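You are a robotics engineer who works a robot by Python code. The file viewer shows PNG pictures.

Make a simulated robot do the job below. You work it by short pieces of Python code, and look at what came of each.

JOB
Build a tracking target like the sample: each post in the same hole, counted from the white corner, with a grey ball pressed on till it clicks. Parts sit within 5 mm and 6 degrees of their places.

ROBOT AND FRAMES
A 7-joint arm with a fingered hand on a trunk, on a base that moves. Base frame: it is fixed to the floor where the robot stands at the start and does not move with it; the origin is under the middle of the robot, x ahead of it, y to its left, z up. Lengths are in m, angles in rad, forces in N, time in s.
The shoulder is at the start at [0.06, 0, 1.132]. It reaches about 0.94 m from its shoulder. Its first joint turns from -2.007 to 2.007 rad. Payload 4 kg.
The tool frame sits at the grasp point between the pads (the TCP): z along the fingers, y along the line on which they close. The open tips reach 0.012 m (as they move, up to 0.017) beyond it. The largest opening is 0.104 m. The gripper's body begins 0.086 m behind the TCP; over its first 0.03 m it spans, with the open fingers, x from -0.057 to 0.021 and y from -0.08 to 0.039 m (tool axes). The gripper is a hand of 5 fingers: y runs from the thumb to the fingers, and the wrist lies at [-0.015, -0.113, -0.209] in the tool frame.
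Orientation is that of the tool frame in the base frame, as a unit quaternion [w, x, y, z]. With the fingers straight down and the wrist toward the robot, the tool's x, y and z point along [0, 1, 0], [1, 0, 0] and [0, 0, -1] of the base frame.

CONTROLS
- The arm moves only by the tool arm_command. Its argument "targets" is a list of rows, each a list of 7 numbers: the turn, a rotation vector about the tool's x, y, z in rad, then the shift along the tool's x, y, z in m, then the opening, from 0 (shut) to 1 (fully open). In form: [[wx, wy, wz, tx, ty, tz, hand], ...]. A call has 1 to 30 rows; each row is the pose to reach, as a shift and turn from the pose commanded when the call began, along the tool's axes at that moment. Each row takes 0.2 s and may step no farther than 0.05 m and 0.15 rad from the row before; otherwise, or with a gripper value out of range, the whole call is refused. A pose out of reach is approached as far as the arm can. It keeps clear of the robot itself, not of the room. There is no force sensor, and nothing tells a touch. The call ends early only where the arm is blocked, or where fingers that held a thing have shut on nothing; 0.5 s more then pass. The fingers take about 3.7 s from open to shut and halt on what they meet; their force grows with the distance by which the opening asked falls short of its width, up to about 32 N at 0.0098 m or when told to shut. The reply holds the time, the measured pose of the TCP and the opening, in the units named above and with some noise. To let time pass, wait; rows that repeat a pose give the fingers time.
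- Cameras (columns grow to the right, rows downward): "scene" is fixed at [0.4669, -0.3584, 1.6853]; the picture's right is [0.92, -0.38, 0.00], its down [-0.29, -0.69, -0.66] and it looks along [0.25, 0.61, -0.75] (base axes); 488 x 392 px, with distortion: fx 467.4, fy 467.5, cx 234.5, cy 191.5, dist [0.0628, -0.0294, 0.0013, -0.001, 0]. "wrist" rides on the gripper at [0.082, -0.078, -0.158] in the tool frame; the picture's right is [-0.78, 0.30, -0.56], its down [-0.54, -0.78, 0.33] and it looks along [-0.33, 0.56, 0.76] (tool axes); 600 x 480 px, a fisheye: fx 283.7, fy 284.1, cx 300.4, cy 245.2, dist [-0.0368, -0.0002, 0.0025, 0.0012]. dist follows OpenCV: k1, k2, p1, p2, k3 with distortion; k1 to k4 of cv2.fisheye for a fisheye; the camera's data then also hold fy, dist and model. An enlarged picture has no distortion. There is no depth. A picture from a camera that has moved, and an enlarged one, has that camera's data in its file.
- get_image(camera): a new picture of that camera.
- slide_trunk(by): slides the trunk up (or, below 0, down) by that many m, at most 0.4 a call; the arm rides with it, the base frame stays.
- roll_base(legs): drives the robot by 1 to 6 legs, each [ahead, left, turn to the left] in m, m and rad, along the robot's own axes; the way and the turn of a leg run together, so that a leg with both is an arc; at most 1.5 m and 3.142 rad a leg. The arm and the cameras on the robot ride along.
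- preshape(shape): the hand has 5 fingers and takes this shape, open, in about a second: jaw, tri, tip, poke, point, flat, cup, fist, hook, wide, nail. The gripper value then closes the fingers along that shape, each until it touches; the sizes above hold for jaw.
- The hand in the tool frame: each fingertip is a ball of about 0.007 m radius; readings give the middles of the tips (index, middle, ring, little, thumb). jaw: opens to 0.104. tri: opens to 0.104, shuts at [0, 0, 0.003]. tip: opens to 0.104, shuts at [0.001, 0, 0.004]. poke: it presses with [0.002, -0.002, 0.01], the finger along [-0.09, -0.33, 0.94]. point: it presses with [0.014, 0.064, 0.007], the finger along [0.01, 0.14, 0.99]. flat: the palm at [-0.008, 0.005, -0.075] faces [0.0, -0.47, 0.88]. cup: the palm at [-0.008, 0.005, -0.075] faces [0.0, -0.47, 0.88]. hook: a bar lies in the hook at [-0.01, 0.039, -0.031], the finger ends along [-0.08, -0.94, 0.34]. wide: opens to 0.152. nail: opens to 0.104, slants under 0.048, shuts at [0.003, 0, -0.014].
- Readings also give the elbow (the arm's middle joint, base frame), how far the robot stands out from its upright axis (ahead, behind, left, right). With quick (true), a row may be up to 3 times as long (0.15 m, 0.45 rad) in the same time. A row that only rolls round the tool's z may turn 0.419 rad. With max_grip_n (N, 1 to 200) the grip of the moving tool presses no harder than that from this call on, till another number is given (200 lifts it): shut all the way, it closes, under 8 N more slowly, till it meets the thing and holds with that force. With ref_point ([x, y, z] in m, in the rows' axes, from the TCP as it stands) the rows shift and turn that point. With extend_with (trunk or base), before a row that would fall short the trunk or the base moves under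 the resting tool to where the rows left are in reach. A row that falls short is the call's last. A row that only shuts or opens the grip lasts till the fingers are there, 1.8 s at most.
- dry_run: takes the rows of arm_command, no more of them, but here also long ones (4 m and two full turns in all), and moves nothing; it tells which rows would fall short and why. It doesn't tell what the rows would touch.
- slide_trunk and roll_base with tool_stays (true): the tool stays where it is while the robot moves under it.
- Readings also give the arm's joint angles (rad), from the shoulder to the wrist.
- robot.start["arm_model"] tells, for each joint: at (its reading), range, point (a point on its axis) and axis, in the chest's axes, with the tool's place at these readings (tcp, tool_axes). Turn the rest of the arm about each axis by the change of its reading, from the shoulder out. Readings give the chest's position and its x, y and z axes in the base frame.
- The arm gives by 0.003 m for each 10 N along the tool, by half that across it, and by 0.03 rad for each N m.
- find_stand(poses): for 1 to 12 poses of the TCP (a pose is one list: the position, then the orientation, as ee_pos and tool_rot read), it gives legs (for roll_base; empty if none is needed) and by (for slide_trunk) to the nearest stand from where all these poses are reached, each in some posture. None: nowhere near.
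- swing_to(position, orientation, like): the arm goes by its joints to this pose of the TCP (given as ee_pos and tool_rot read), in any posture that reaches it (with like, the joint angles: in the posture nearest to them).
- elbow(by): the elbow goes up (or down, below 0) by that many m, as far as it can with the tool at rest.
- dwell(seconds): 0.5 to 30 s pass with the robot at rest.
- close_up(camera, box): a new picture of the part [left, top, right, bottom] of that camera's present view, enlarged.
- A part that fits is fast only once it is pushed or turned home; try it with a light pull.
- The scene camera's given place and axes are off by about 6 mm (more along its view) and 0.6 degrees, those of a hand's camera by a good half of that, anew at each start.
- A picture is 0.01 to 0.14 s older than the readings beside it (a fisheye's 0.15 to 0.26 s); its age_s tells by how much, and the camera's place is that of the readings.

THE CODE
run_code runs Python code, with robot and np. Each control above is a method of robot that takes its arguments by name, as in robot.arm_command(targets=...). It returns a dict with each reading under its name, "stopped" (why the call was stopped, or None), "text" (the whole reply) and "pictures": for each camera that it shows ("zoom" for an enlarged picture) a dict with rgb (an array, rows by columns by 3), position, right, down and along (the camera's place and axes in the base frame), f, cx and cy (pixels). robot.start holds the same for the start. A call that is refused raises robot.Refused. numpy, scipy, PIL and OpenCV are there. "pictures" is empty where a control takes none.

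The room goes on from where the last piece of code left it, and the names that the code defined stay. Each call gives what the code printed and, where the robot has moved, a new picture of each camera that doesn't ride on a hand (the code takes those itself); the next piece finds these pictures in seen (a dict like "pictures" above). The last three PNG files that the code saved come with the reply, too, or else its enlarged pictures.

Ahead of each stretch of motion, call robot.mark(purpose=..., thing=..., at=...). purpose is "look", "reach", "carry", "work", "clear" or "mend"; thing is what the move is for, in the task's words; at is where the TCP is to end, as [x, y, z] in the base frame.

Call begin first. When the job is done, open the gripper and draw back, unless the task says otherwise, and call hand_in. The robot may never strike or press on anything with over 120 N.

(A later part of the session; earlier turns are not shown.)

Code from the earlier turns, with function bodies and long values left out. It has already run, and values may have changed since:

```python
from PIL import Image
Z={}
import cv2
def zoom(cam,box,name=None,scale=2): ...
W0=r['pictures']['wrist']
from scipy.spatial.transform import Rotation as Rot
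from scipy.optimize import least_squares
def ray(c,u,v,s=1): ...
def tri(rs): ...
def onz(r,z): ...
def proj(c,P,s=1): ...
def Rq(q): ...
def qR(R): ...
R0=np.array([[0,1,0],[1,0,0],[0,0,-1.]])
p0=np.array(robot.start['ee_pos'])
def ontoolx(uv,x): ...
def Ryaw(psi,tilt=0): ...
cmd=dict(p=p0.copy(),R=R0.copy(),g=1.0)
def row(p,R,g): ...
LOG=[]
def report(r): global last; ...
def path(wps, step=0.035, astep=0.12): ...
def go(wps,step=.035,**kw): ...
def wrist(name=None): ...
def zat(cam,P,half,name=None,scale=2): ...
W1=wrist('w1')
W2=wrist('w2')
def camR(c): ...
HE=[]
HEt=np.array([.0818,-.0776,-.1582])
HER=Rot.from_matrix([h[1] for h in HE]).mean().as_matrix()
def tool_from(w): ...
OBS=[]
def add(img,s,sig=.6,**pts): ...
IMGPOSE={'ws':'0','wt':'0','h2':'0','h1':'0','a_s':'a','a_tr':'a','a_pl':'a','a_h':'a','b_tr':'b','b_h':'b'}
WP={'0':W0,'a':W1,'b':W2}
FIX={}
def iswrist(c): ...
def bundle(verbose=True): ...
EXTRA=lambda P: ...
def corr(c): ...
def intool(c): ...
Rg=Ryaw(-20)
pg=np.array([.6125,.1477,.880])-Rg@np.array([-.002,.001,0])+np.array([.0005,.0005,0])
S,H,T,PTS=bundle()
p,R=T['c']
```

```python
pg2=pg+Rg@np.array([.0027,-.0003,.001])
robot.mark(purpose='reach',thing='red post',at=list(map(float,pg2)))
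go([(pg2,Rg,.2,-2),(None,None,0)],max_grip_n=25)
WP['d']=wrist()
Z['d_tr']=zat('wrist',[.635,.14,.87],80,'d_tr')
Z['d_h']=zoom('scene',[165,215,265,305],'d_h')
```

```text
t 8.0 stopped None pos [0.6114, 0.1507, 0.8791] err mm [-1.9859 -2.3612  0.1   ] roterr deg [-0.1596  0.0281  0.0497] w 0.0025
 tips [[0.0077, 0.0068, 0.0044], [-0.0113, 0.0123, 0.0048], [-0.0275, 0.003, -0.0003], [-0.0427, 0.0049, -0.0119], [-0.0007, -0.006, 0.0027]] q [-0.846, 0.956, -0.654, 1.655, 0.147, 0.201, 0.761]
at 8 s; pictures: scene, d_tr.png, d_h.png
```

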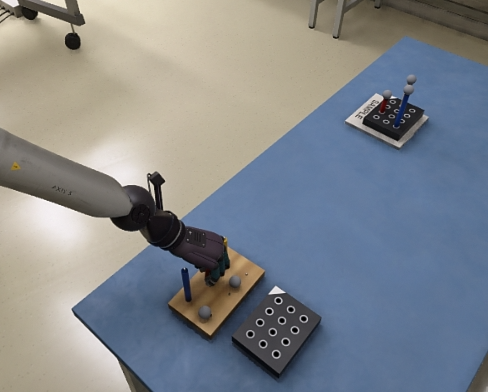

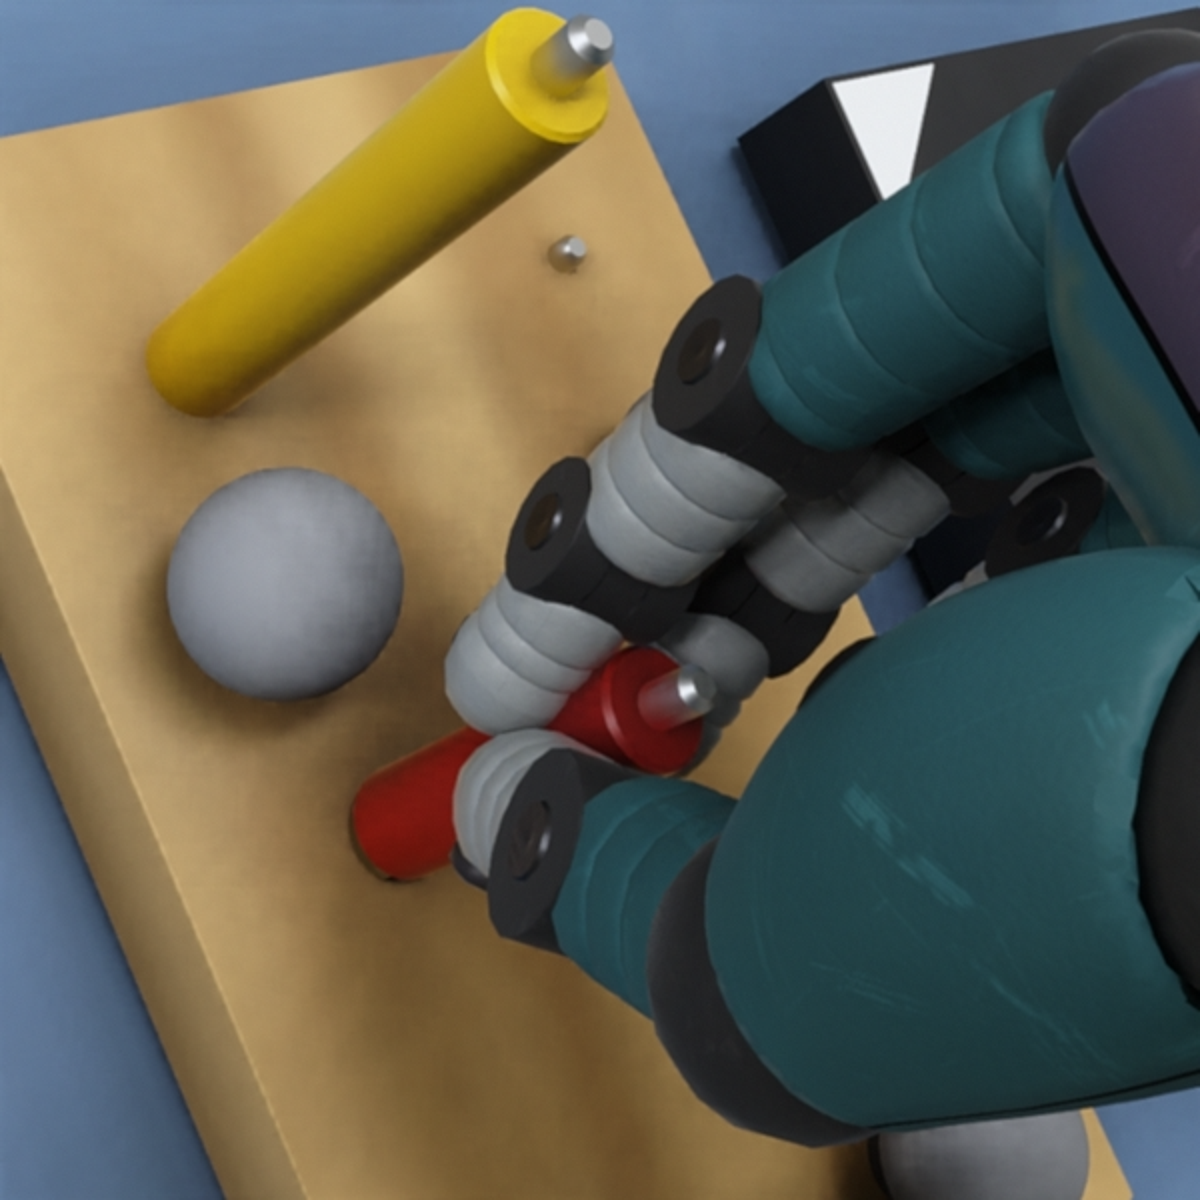

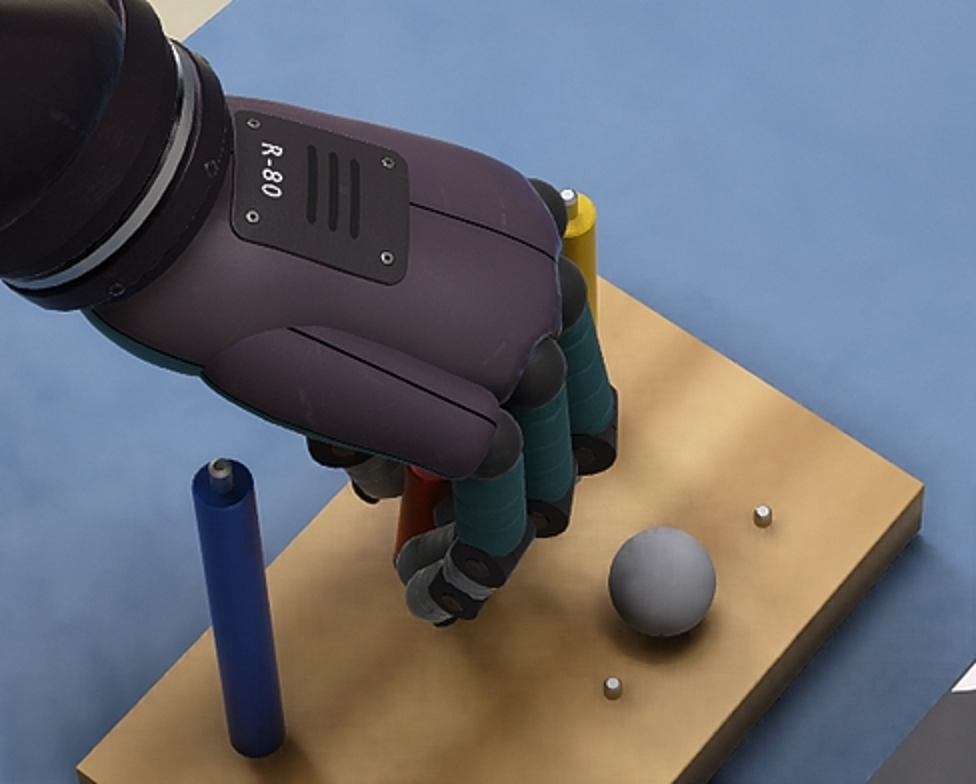

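```python
Z['d_w']=zat('wrist',[.612,.148,.868],50,'d_w')
Z['d_s']=zoom('scene',[175,245,245,301],'d_s')
from scipy import ndimage as ndi
def score(c,col):
    a=cv2.GaussianBlur(c['rgb'].astype(np.float32),(0,0),.7); r,g,b=a[...,0],a[...,1],a[...,2]
    s=r+g+b+15
    if col=='red': return (r-2.2*g)/s+.0
    if col=='blue': return (b-2.3*r)/s
    if col=='yellow': return (g-2.8*b)/s
def contour(c,col,thr=0.05,up=3):
    sc=cv2.resize(score(c,col),None,fx=up,fy=up,interpolation=cv2.INTER_CUBIC)
    cs,_=cv2.findContours((sc>thr).astype(np.uint8),cv2.RETR_EXTERNAL,cv2.CHAIN_APPROX_NONE)
    return [(k[:,0,:]+.5)/up-.5 for k in cs if len(k)>40*up]
def pj(c,P):
    q=(np.atleast_2d(P)-c['position'])@np.array([c['right'],c['down'],c['along']]).T
    return np.c_[c['f']*q[:,0]/q[:,2]+c['cx'],c['f']*q[:,1]/q[:,2]+c['cy']]
def unit(v): v=np.array(v,float); return v/np.linalg.norm(v)
def side_pts(c,B,a,r,h0,h1,sgn,n=20):
    w=c['position']-B; w=w-a*(w@a); D=np.linalg.norm(w); w/=D; s=np.cross(a,w)
    o=r*(w*r/D+sgn*s*np.sqrt(1-(r/D)**2))
    return pj(c,B+o+np.linspace(h0,h1,n)[:,None]*a)
def arc_pts(c,B,a,r,h,t0,t1,n=20):
    w=c['position']-B; w=unit(w-a*(w@a)); s=np.cross(a,w); t=np.radians(np.linspace(t0,t1,n))[:,None]
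    return pj(c,B+a*h+r*(np.cos(t)*w+np.sin(t)*s))
def sph_pts(c,C,r,t0=0,t1=355,n=72):
    w=c['position']-C; D=np.linalg.norm(w); w=w/D; e1=unit(c['right']-w*(c['right']@w)); e2=np.cross(-w,e1); t=np.radians(np.linspace(t0,t1,n))[:,None]
    return pj(c,C+w*r*r/D+r*np.sqrt(1-(r/D)**2)*(np.cos(t)*e1+np.sin(t)*e2))
def edges(c,uv,rng):
    tg=np.gradient(uv,axis=0); nr=np.c_[tg[:,1],-tg[:,0]]; nr/=np.linalg.norm(nr,axis=1)[:,None]
    if '_g' not in c: c['_g']=cv2.GaussianBlur(c['rgb'].astype(np.float32),(0,0),.8)
    ts=np.arange(-rng,rng+.01,.1); pts=uv[:,None,:]+ts[None,:,None]*nr[:,None,:]
    pr=np.stack([ndi.map_coordinates(c['_g'][...,k],[pts[...,1],pts[...,0]],order=1,mode='nearest') for k in range(3)],-1)
    g=np.linalg.norm(ndi.gaussian_filter1d(pr,5,axis=1,order=1,mode='nearest'),axis=2)*10
    i=g.argmax(1); ok=(g.max(1)>3.5)&(i>3)&(i<len(ts)-4)
    return uv+ts[i][:,None]*nr,nr,ok
def efit(model,x0,rngs=(7,5,3,2.5),prior=None,show=None):
    # model(x)-> list of (cam, uv)
    x=np.array(x0,float)
    for rng in rngs:
        E=[edges(c,uv,rng) for c,uv in model(x)]
        def res(x):
            r=np.concatenate([(((uv-e)*n).sum(1))[ok] for (c,uv),(e,n,ok) in zip(model(x),E)])
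            return r if prior is None else np.r_[r,prior(x)]
        s=least_squares(res,x,loss='cauchy',f_scale=max(.4,rng/6),x_scale='jac'); x=s.x
    sd=np.sqrt(np.diag(np.linalg.pinv(s.jac.T@s.jac)))
    print('fit',x,'sd(1px)',sd*1e3,'med',np.median(np.abs(s.fun)).round(2),'n',len(s.fun))
    if show: draw(model(x),show)
    return x
def draw(items,name):
    cams=[]
    for c,uv in items:
        if not any(c is k for k in cams): cams.append(c)
    ims=[]
    for c in cams:
        al=np.vstack([uv for k,uv in items if k is c]); lo=np.maximum(al.min(0)-45,0).astype(int); hi=(al.max(0)+45).astype(int)
        cr=c['rgb'][lo[1]:hi[1],lo[0]:hi[0]]; s=760/max(cr.shape[:2])
        im=cv2.resize(cr,None,fx=s,fy=s,interpolation=cv2.INTER_CUBIC)
        for u in (al-lo+.5)*s-.5: cv2.circle(im,(int(round(u[0])),int(round(u[1]))),1,(0,255,0),-1)
        ims.append(np.pad(im,((0,765-im.shape[0]),(0,4),(0,0))))
    Image.fromarray(np.hstack(ims)).save(name+'.png')
def atpose(c,pose):
    c=dict(c);p,R=pose;c['position']=p+R@H[0];c['right'],c['down'],c['along']=(R@H[1]).T;return c
UP=np.array([0,0,1.])
# dimensions of the red post from the views before the grasp
cs=[atpose(Z['c_tr'],T['c']),atpose(Z['b_tr'],T['b']),corr(Z['t2'])]
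def m(x):
    B=x[:3];r=x[3];L=x[4];a=unit([x[5],x[6],1]);o=[]
    for c in cs: o+=[(c,side_pts(c,B,a,r,.003,L-.003,s)) for s in(1,-1)]+[(c,arc_pts(c,B,a,r,0,-70,70)),(c,arc_pts(c,B,a,r,L,100,135,8)),(c,arc_pts(c,B,a,r,L,225,260,8))]
    return o
xr=efit(m,[.6121,.1483,.841,.0066,.045,0,0],show='fit')
```

```text
fit [0.6122 0.1484 0.8406 0.0064 0.0451 0.0006 0.0019] sd(1px) [0.0802 0.0933 0.21   0.0451 0.4037 2.976  4.598 ] med 0.3 n 228
at 8 s; pictures: d_w.png, d_s.png
```

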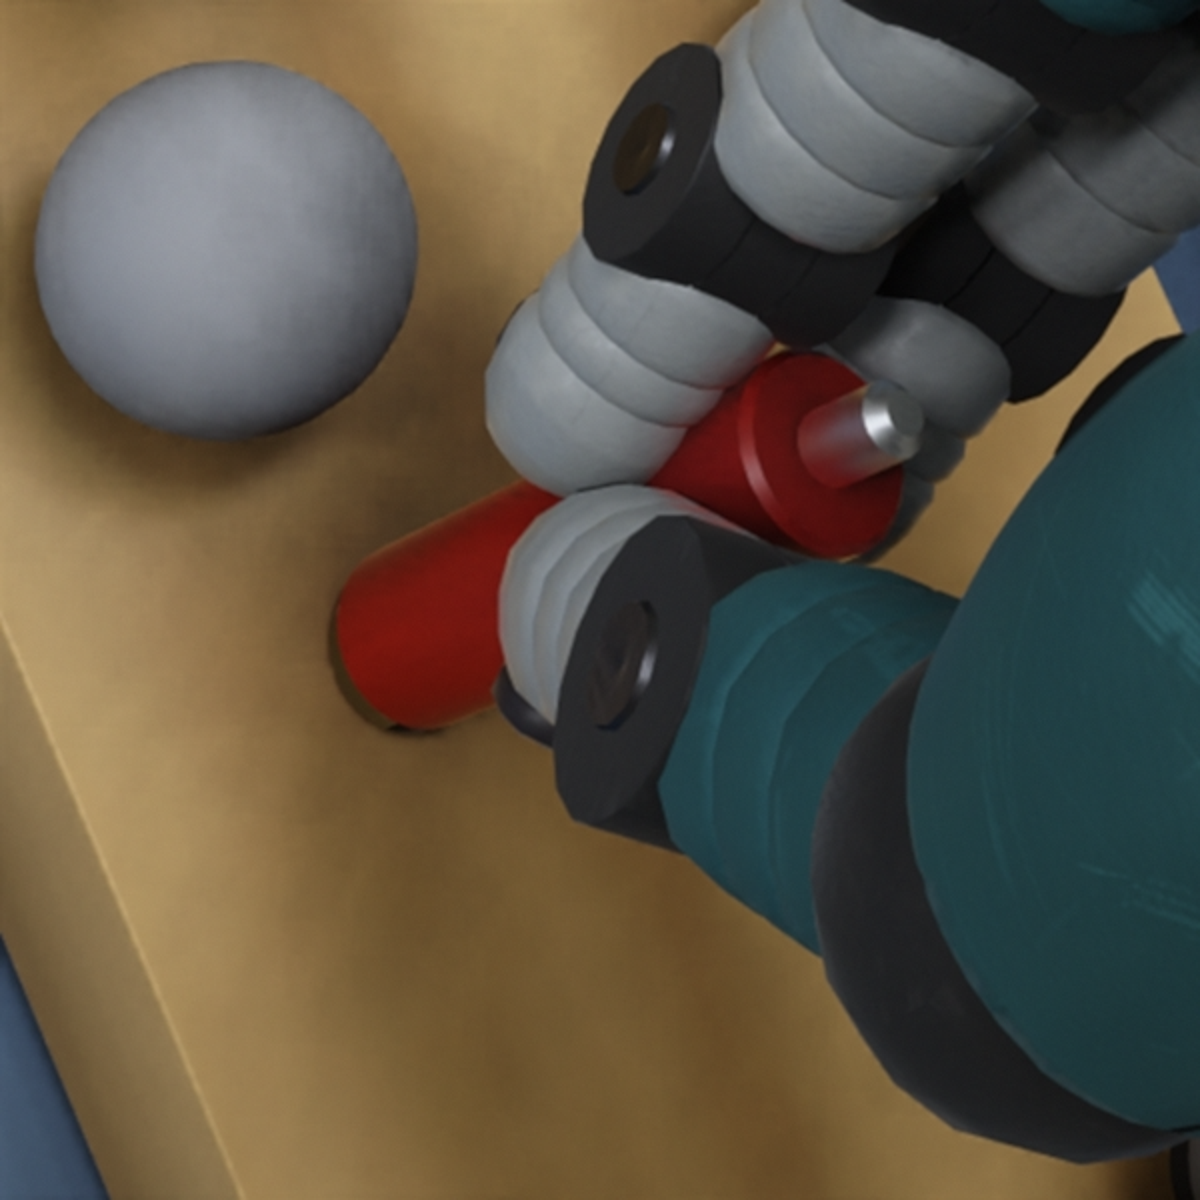

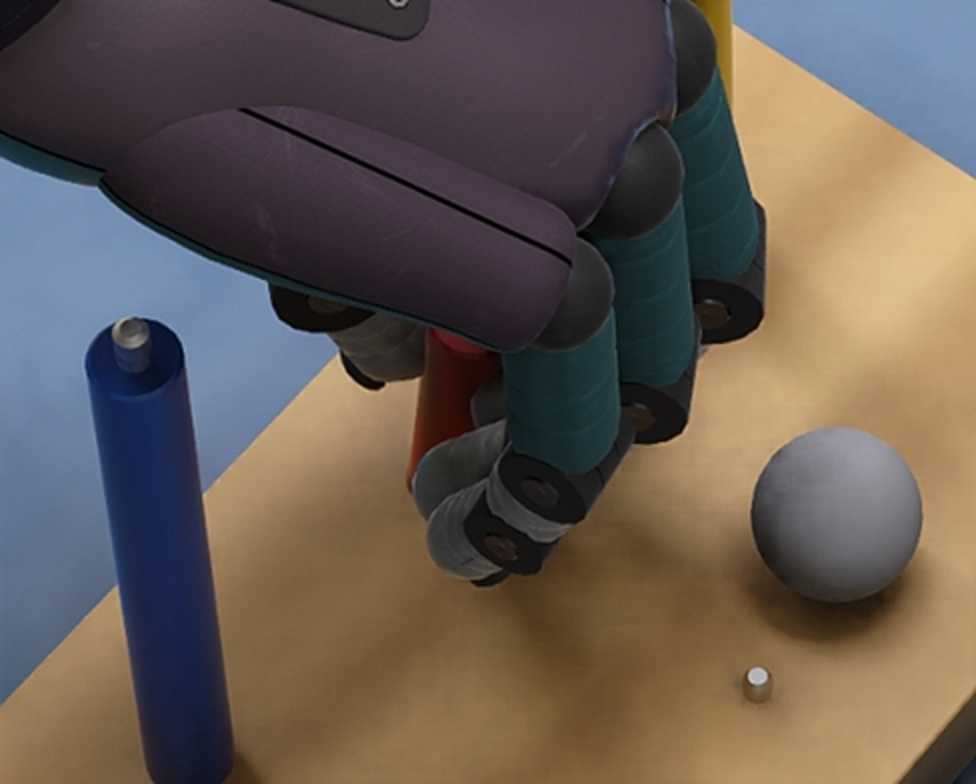

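```python
IMGPOSE.update(d_tr='d',d_h='d',d_w='d',d_s='d')
add('d_tr',2,yelpin=(595,35),A=(285,583),pin1=(574,247),wc=(832,82),wc2=(934,64))
add('d_h',2,Ts1=(253,123),Ts2=(388,162),Ts3=(386,258),Ts4=(252,217))
S,H,T,PTS=bundle(False)
cw=atpose(Z['d_w'],T['d']); csn=corr(Z['d_s'])
RP=.00645
def m(x):
    B=x[:3];a=unit([x[3],x[4],1]);L=.045
    return [(cw,side_pts(cw,B,a,RP,.003,.018,1)),(cw,side_pts(cw,B,a,RP,.003,.018,-1)),(cw,arc_pts(cw,B,a,RP,L-.0005,80,150)),(cw,arc_pts(cw,B,a,RP,L-.0005,210,280)),(csn,side_pts(csn,B,a,RP,.003,.04,-1))]
pr=lambda x:np.r_[(x[2]-.841)/.0005,(pj(cw,x[:3]+.052*unit([x[3],x[4],1]))[0]-np.array([901,415])/2)]
x0=least_squares(lambda x:np.r_[pr(x),(x[:2]-[.6132,.148])/.0005],[.6122,.1484,.841,0,0],x_scale='jac').x;print(x0)
x=efit(m,x0,prior=pr,show='fit')
p,R=T['d'];a=unit([x[3],x[4],1]);print(p,cmd['p'],'axis tool',R.T@a,'base tool',R.T@(x[:3]-p),'at tips',R.T@(x[:3]+.035*a-p))
```

```text
[ 0.6132  0.148   0.841   0.0911 -0.0859]
fit [ 0.6124  0.1484  0.843   0.0924 -0.0635] sd(1px) [0.1143 0.1823 0.2703 5.012  8.8821] med 0.38 n 90
[0.6119 0.151  0.8795] [0.6134 0.1531 0.879 ] axis tool [-0.0316  0.1069 -0.9938] base tool [-0.0021  0.0014  0.0365] at tips [-0.0032  0.0051  0.0017]
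at 8 s; pictures: fit.png
```

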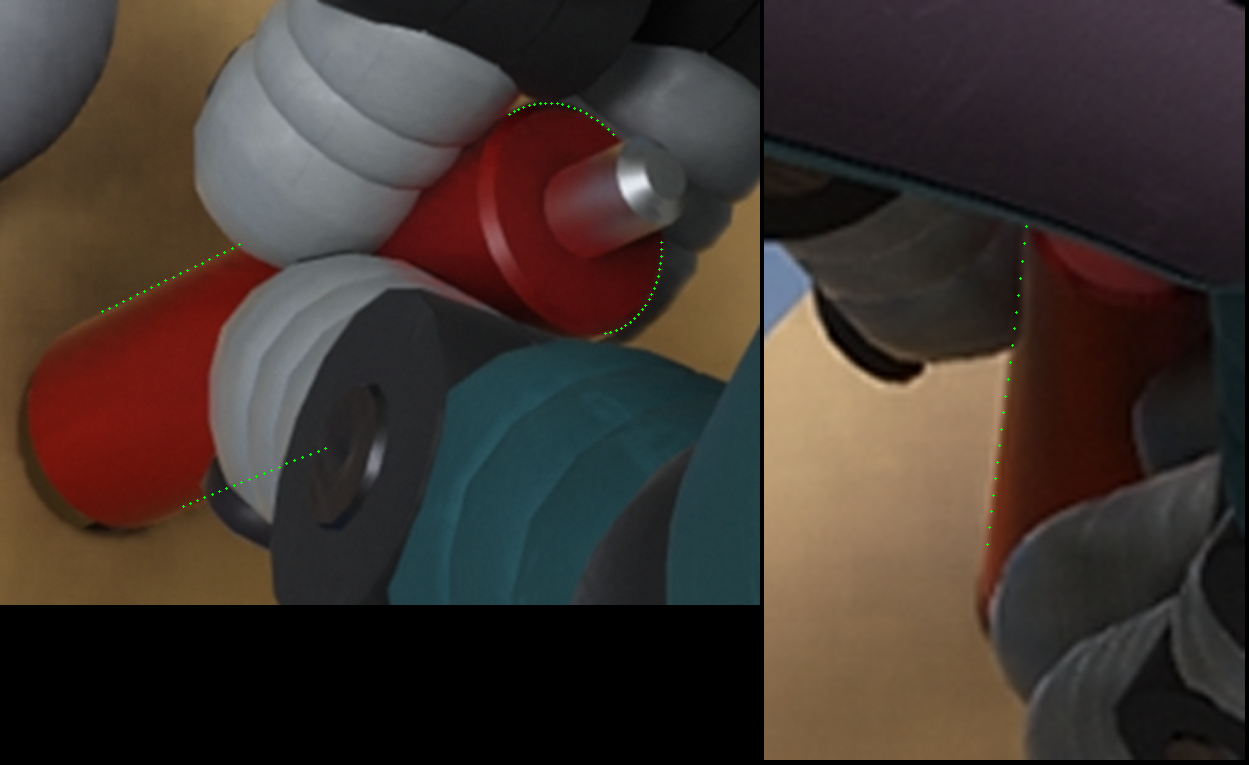

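```python
def align(a,b=UP):
    v=np.cross(a,b);return Rot.from_rotvec(unit(v)*np.arcsin(np.linalg.norm(v))).as_matrix()
Ra=align(a); B=x[:3]+(cmd['p']-p)
p1=B+Ra@(cmd['p']-B); R1=Ra@cmd['R']
robot.mark(purpose='carry',thing='red post',at=[.674,.018,.883])
go([(p1+[0,0,.002],R1,0,-2),(p1+[0,0,.02],R1,0,.007),(p1+[0,0,.045],R1,0,.013)])
WP['e']=wrist()
Z['e_tr']=zat('wrist',[.635,.14,.87],80,'e_tr')
Z['e_w']=zat('wrist',[.612,.148,.905],50,'e_w')
Z['e_h']=zoom('scene',[160,200,260,290],'e_h')
```

```text
t 10.0 stopped None pos [0.6094, 0.1533, 0.9249] err mm [-0.6472 -2.0569  1.3369] roterr deg [-0.1398  0.2491 -0.0867] w 0.0028
 tips [[0.0065, 0.007, 0.0025], [-0.0115, 0.0113, 0.0052], [-0.0275, 0.003, -0.0003], [-0.0427, 0.0049, -0.0119], [0.0, -0.0072, 0.0014]] q [-1.014, 0.932, -0.826, 1.71, 0.138, 0.208, 0.812]
at 10 s; pictures: scene, e_tr.png, e_w.png, e_h.png
```

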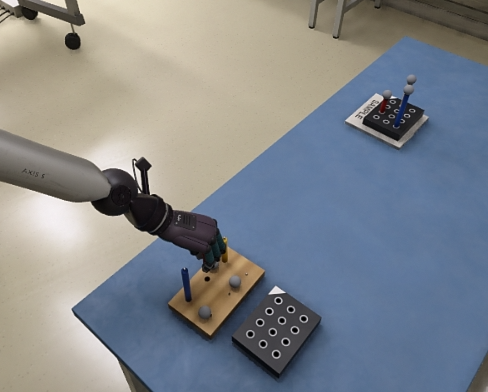

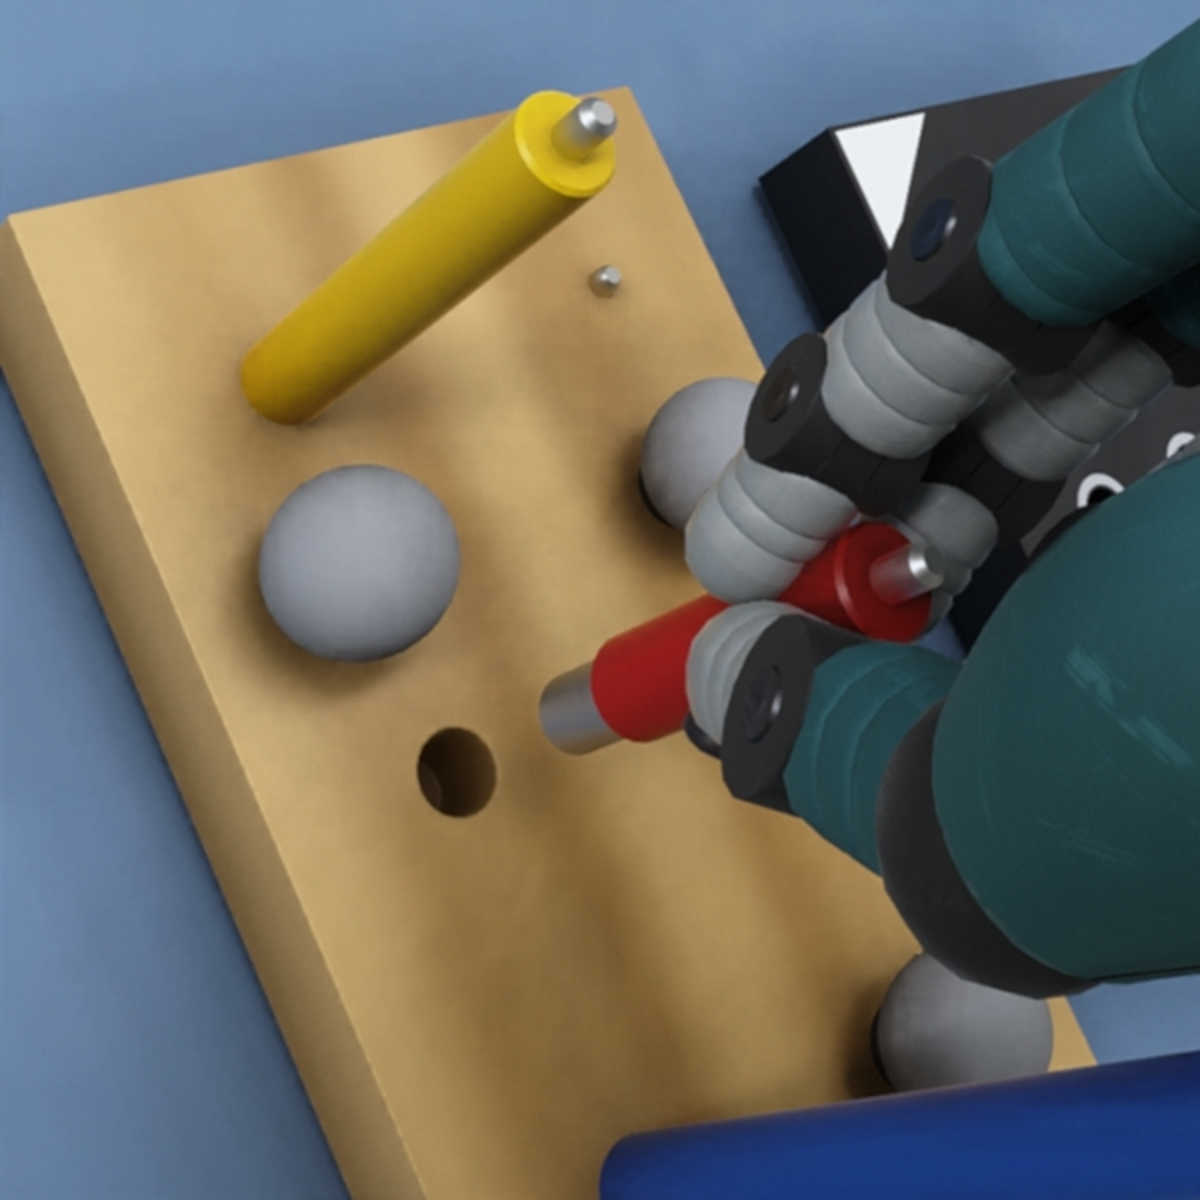

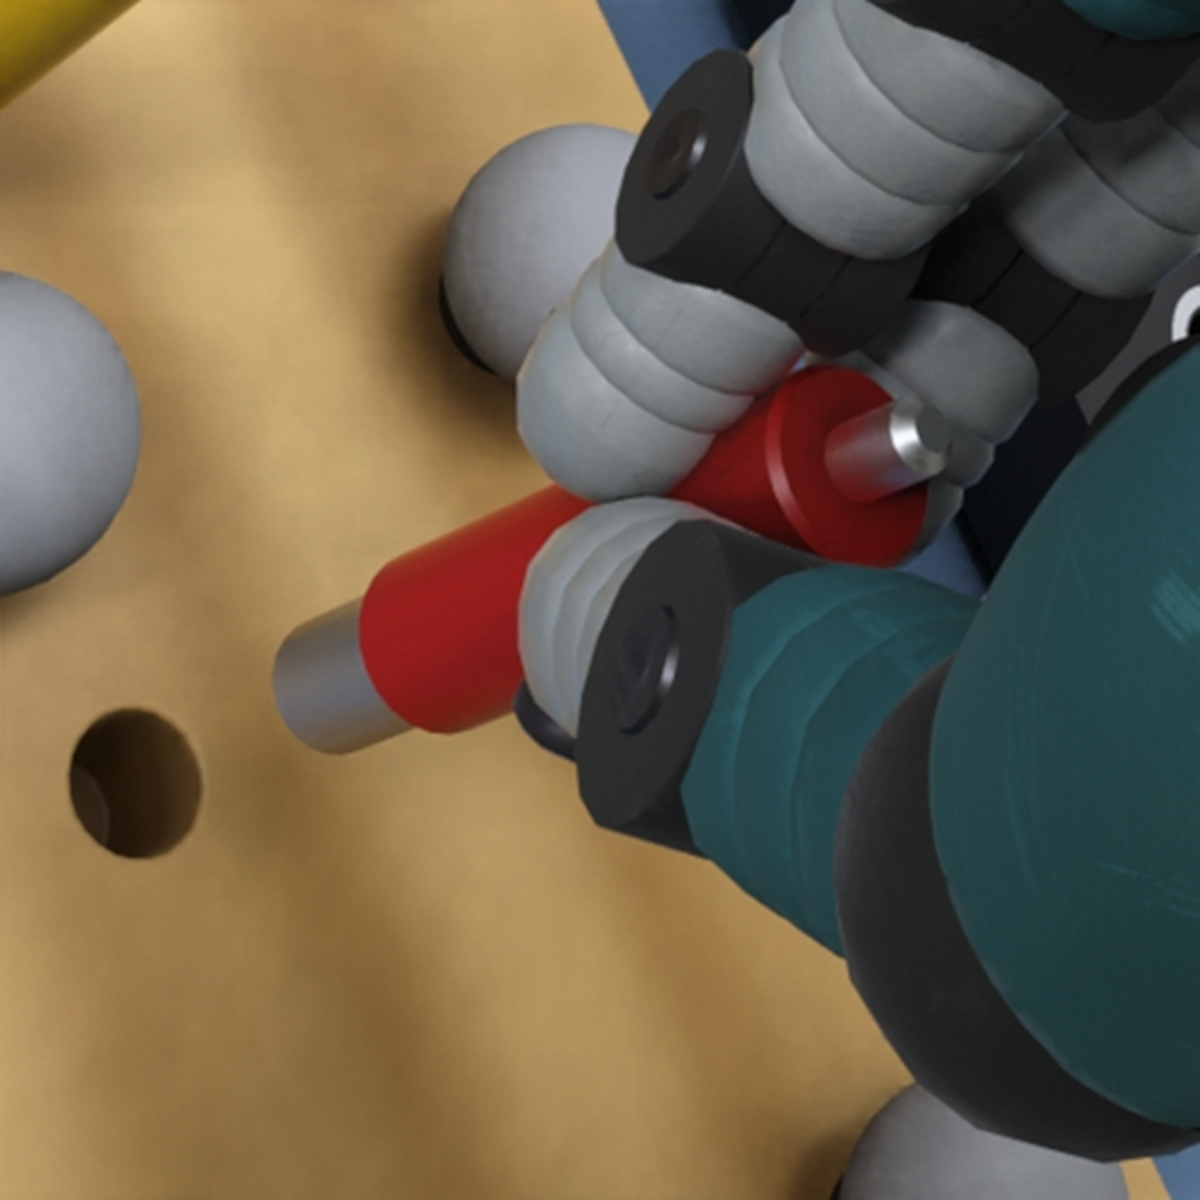

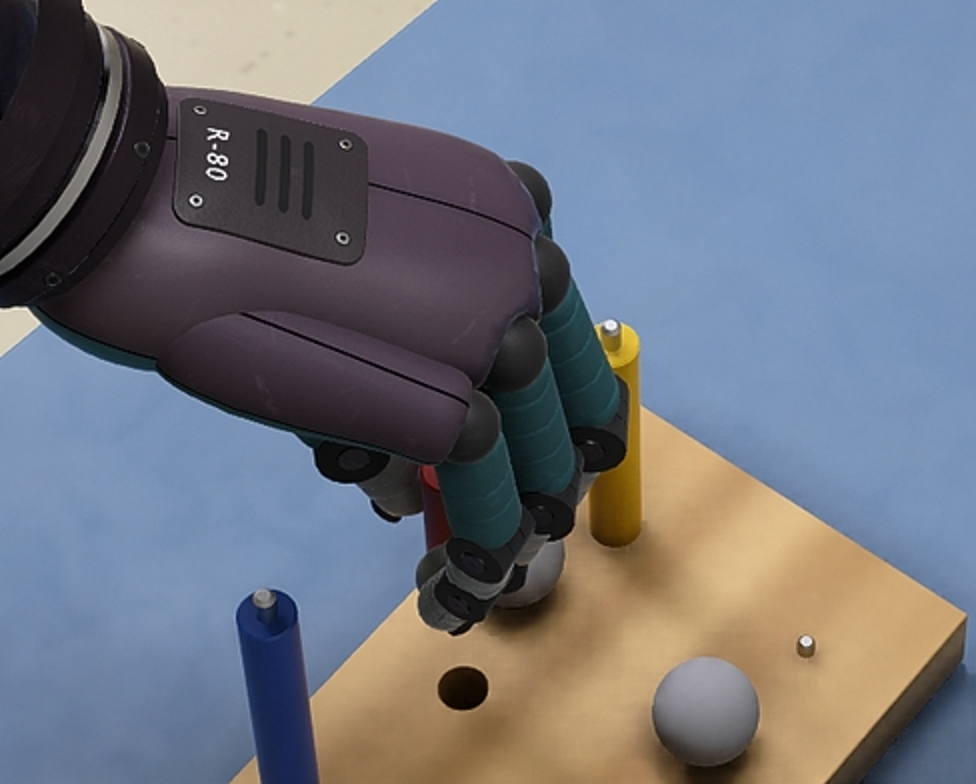

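```python
IMGPOSE.update(e_tr='e',e_h='e',e_w='e')
add('e_tr',2,yelpin=(600,114),A=(359,562),pin1=(610,277),wc=(836,132),wc2=(924,113),c3=(627,86),c4=(10,215))
add('e_h',2,Ts1=(200,110),Ts2=(346,145),Ts3=(342,238),Ts4=(196,201))
S,H,T,PTS=bundle(False)
print(T['e'][0]-cmd['p'],PTS['h10'])
Z['pl2']=zoom('scene',[240,290,320,365],'pl2')
cp=corr(Z['pl2'])
def hole(x,i,j):
    t=x[3];return x[:3]-i*x[4]*np.array([np.cos(t),np.sin(t),0])+j*x[4]*np.array([np.sin(t),-np.cos(t),0])
def m(x): return [(cp,arc_pts(cp,hole(x,i,j),UP,r,0,0,345,24)) for i in range(4) for j in range(3) for r in x[5:7]]
h00=onz(ray(corr(Z['plate']),247,77),.8437);h30=onz(ray(corr(Z['plate']),141,203),.8437);d=h00-h30
XP=efit(m,[*h00,np.arctan2(d[1],d[0]),.03,.0057,.008],rngs=(3,2.5,2),prior=lambda x:[(x[2]-.8437)/1e-5],show='fit')
print([hole(XP,*k) for k in((2,0),(0,1),(3,2))])
cw=intool(Z['e_w'])
def m(x):
    B=x[:3];a=unit([x[3],x[4],-1]);L=.045;r,l=x[5:7]
    return [(cw,side_pts(cw,B,a,RP,.002,.022,-1)),(cw,side_pts(cw,B,a,RP,.001,.007,1,8)),(cw,arc_pts(cw,B,a,RP,L-.0005,80,150)),(cw,arc_pts(cw,B,a,RP,L-.0005,210,280)),(cw,arc_pts(cw,B,a,RP,0,-80,80)),
      (cw,side_pts(cw,B,a,r,-l+.001,-.003,1,10)),(cw,side_pts(cw,B,a,r,-l+.001,-.003,-1,10)),(cw,arc_pts(cw,B,a,r,-l,-80,80))]
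x=efit(m,[-.0021,.0014,.0365,-.03,.107,.0056,.014],show='fit2')
```

```text
[-0.0011 -0.001   0.0004] [0.6996 0.0334 0.8452]
fit [0.7266 0.0485 0.8437 0.4975 0.0302 0.0057 0.0079] sd(1px) [0.0388 0.0396 0.01   0.5505 0.0169 0.0233 0.0231] med 0.01 n 577
[array([0.6735, 0.0197, 0.8437]), array([0.741 , 0.022 , 0.8437]), array([ 0.6758, -0.0478,  0.8437])]
fit [-0.002   0.0005  0.0365 -0.0458  0.1106  0.005   0.0137] sd(1px) [0.3364 0.3141 0.8903 5.8383 6.9424 0.0414 0.2428] med 0.18 n 122
at 10 s; pictures: pl2.png, fit.png, fit2.png
```

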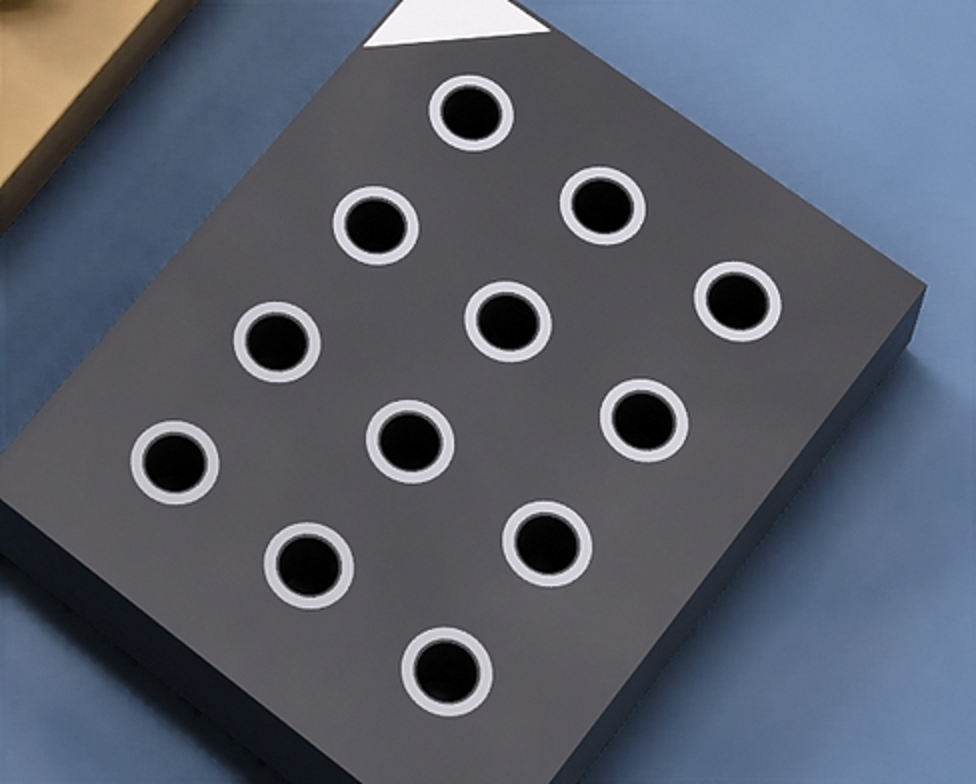

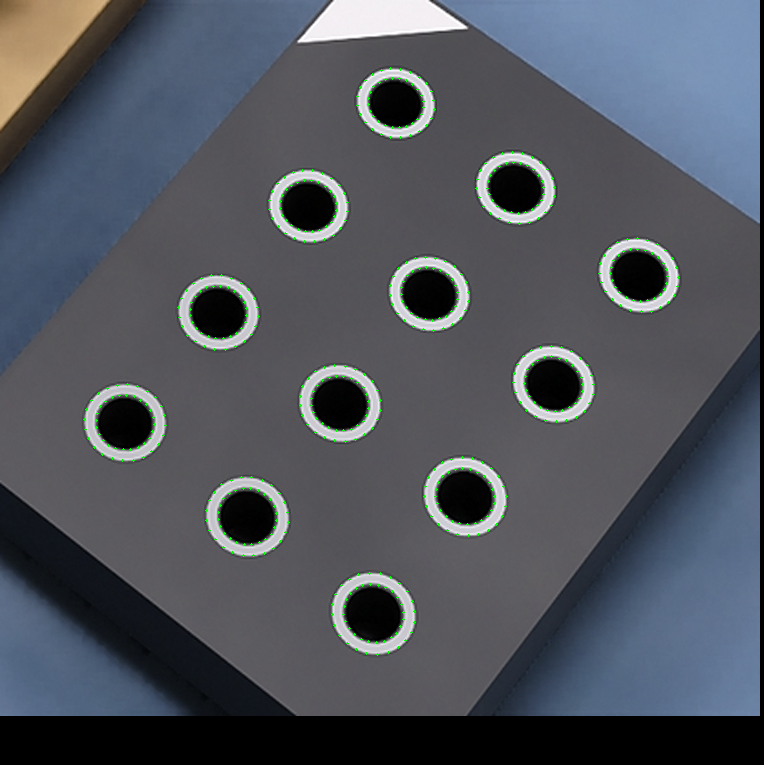

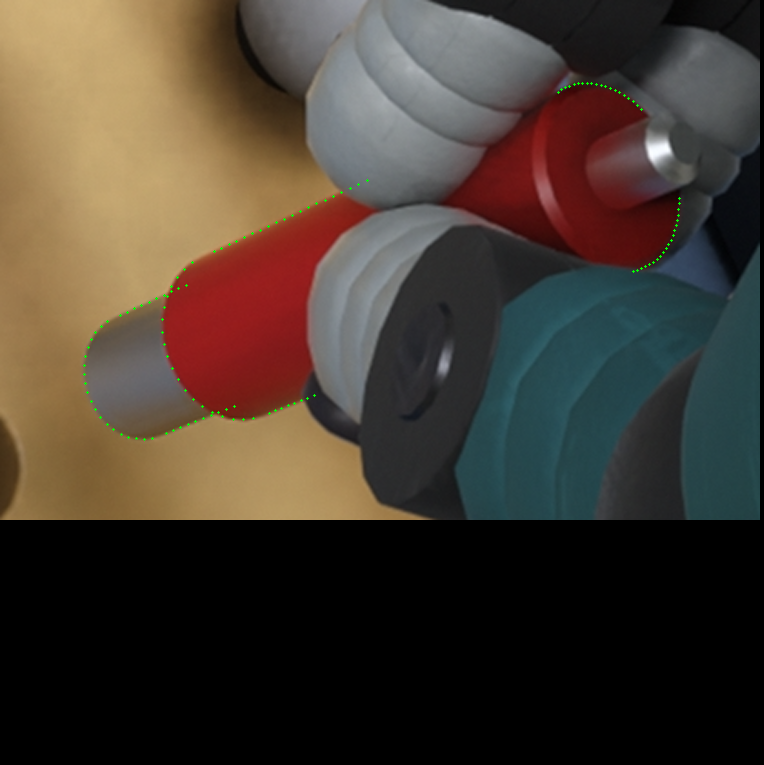

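```python
held=dict(B=x[:3].copy(),a=unit([x[3],x[4],-1]))
BIAS=np.array([-.0011,-.0017,.0005])
def pose_for(Bw,psi):
    R=Ryaw(psi); R=align(R@held['a'])@R
    return np.array(Bw)-R@held['B']-BIAS,R
hr=hole(XP,2,0)
p2,R2=pose_for(hr+[0,0,.028],4)
pm,Rm=pose_for([.645,.115,.895],-14)
pn,Rn=pose_for(hr+[-.002,.008,.042],3)
robot.mark(purpose='carry',thing='red post',at=list(map(float,p2-[0,0,.028])))
go([(pm,Rm,0,.02),(pn,Rn,0,.028),(p2,R2,0,.01)])
WP['f']=wrist()
Z['f_pl']=zat('wrist',[.69,.02,.85],95,'f_pl')
Z['f_w']=zat('wrist',hr+[0,0,.04],50,'f_w')
Z['f_h']=zoom('scene',[200,245,320,360],None)
Z['f_s']=zoom('scene',[228,280,308,344],'f_s')
```

```text
t 12.4 stopped None pos [0.6681, 0.0231, 0.9109] err mm [-1.7052 -1.6213  3.5788] roterr deg [ 0.0417 -0.1758  0.0675] w 0.0003
 tips [[0.0065, 0.0048, 0.0028], [-0.0112, 0.0062, 0.0034], [-0.0275, 0.003, -0.0003], [-0.0425, 0.0072, -0.0123], [-0.0015, 0.0037, -0.0023]] q [-0.049, 0.792, -0.044, 1.665, -0.297, -0.08, 0.25]
at 13 s; pictures: scene, f_pl.png, f_w.png, f_s.png
```

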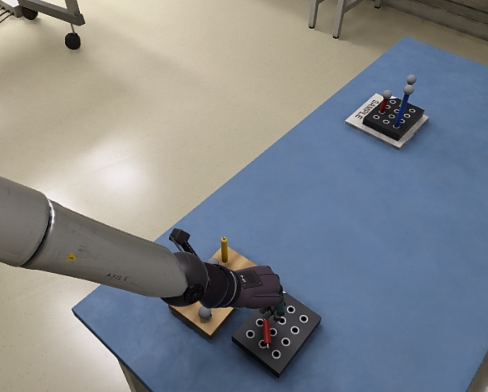

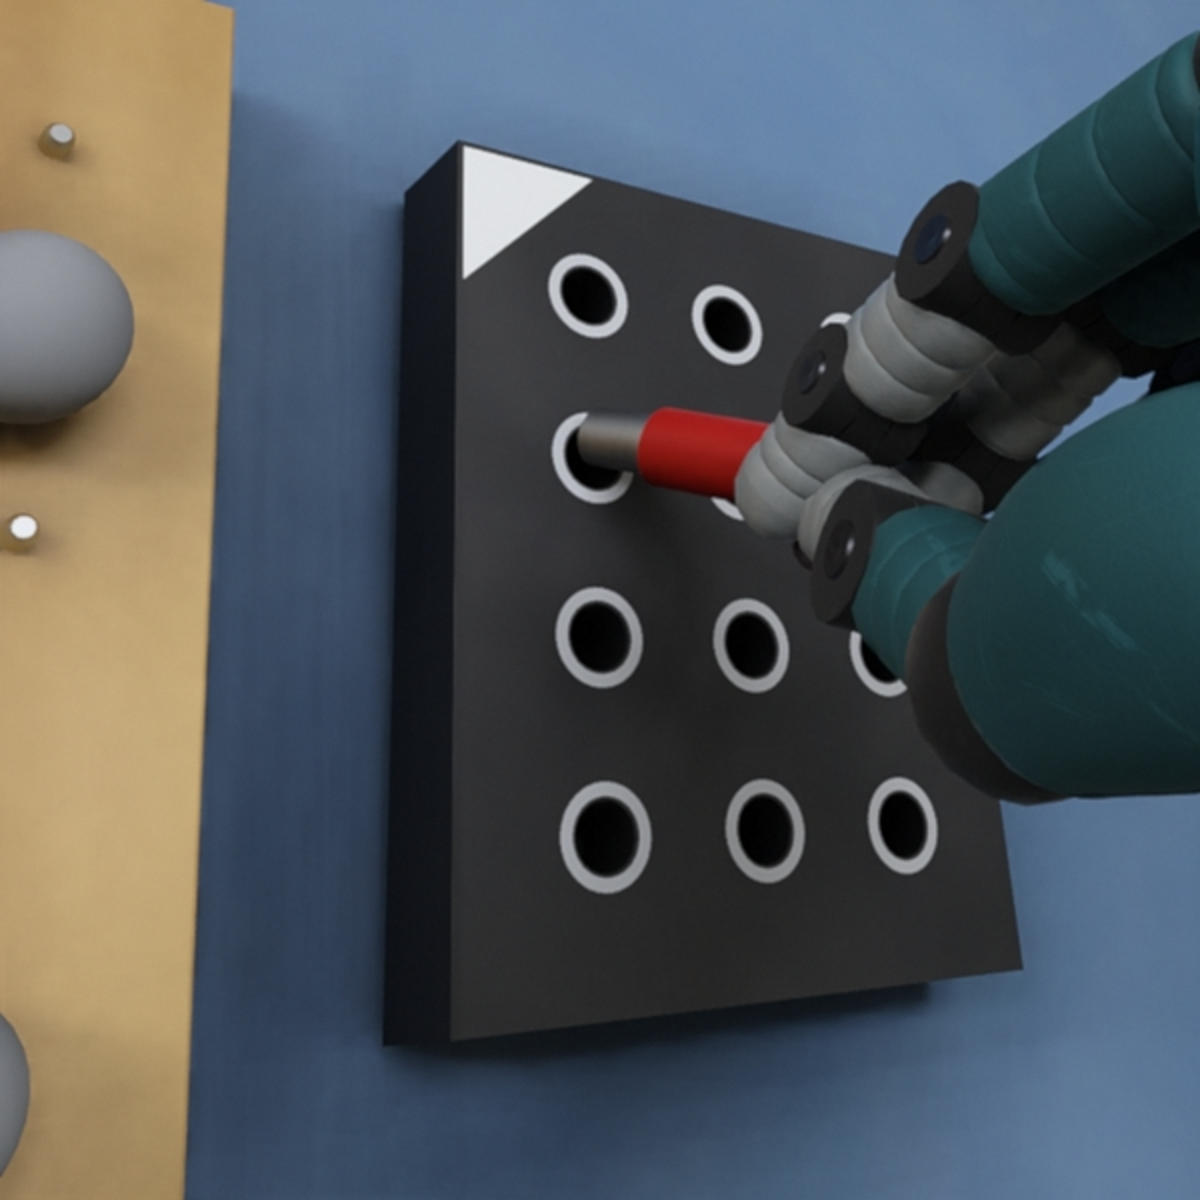

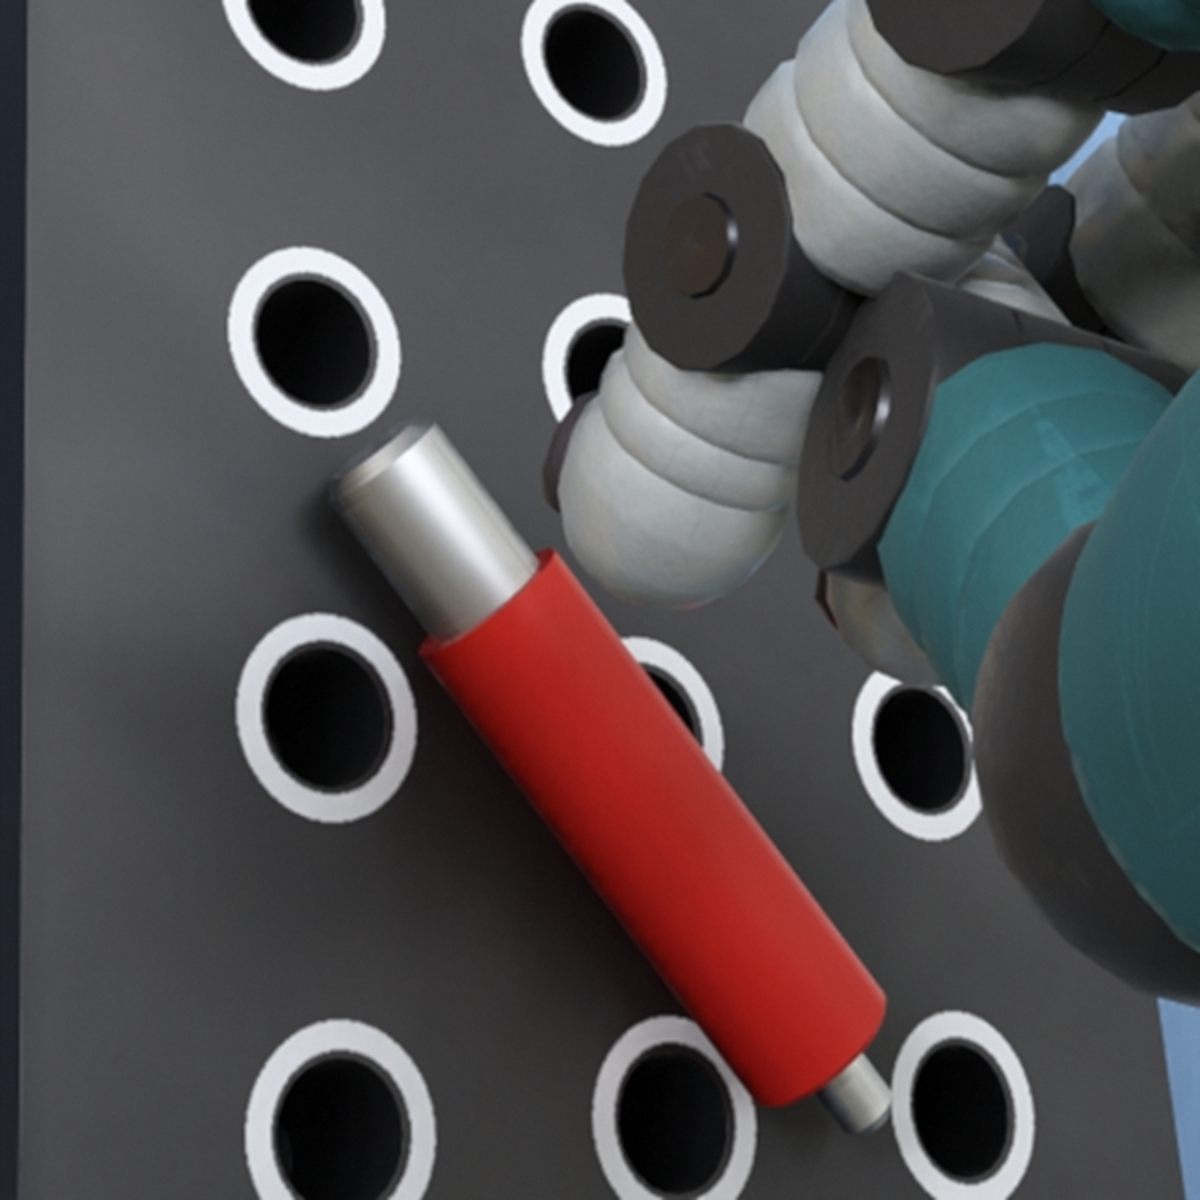

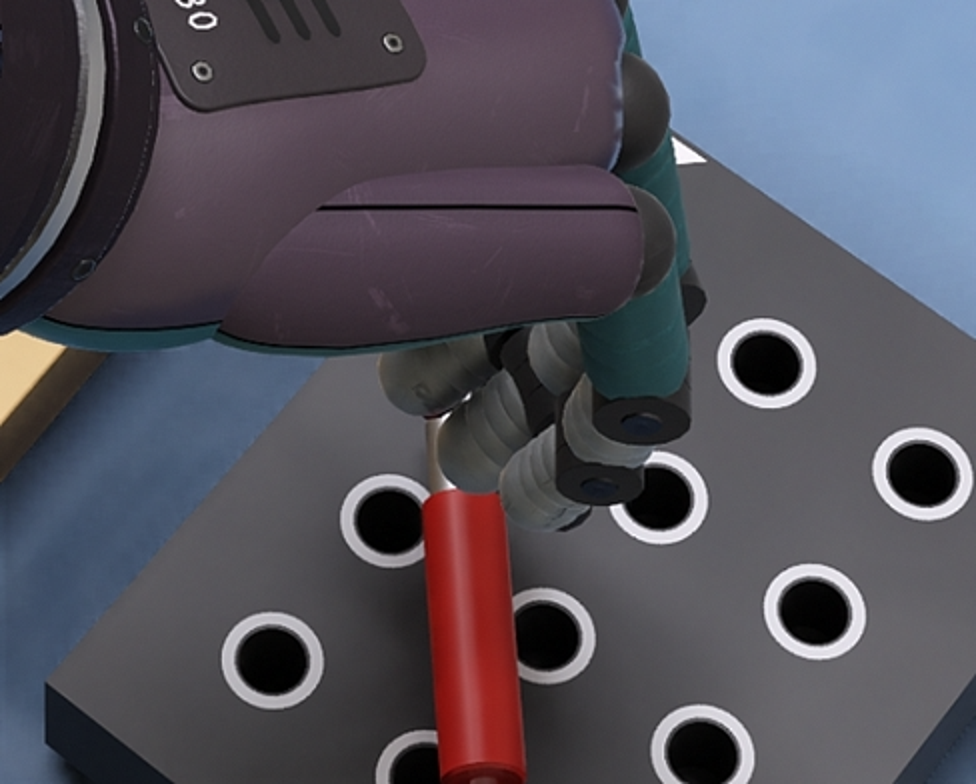

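```python
WP['f']=wrist('w')
Z['f_pl']=zat('wrist',[.68,.0,.85],95,'f_pl')
Z['f_s']=zoom('scene',[215,265,335,385],'f_s')
print(last['text'])
```

```text
time_s: 12.4
ee_pos: [0.6681, 0.0231, 0.9109]
tool_rot: [0.055, 0.68, 0.73, 0.026]
width: 0.0003
shape: jaw
fingertips: [[0.0065, 0.0048, 0.0028], [-0.0112, 0.0062, 0.0034], [-0.0275, 0.003, -0.0003], [-0.0425, 0.0072, -0.0123], [-0.0015, 0.0037, -0.0023]]
joint angles: [-0.049, 0.792, -0.044, 1.665, -0.297, -0.08, 0.25]
elbow: [0.3114, 0.0107, 1.3786]
joints allow a turn about the tool's z of: [2.967, -2.793]
trunk travel left (down, up): [-0.712, 0.278]
robot x, y, heading: [-0.0001, -0.0005, -0.001]
stands out: [0.712, 0.276, 0.276, 0.276]
chest position: [0.0019, 0.001, 1.1308]
chest axes: [[1.0, 0.0, -0.0018], [0.0, 1.0, -0.0007], [0.0018, 0.0007, 1.0]]
at 13 s; pictures: w.png, f_pl.png, f_s.png
```

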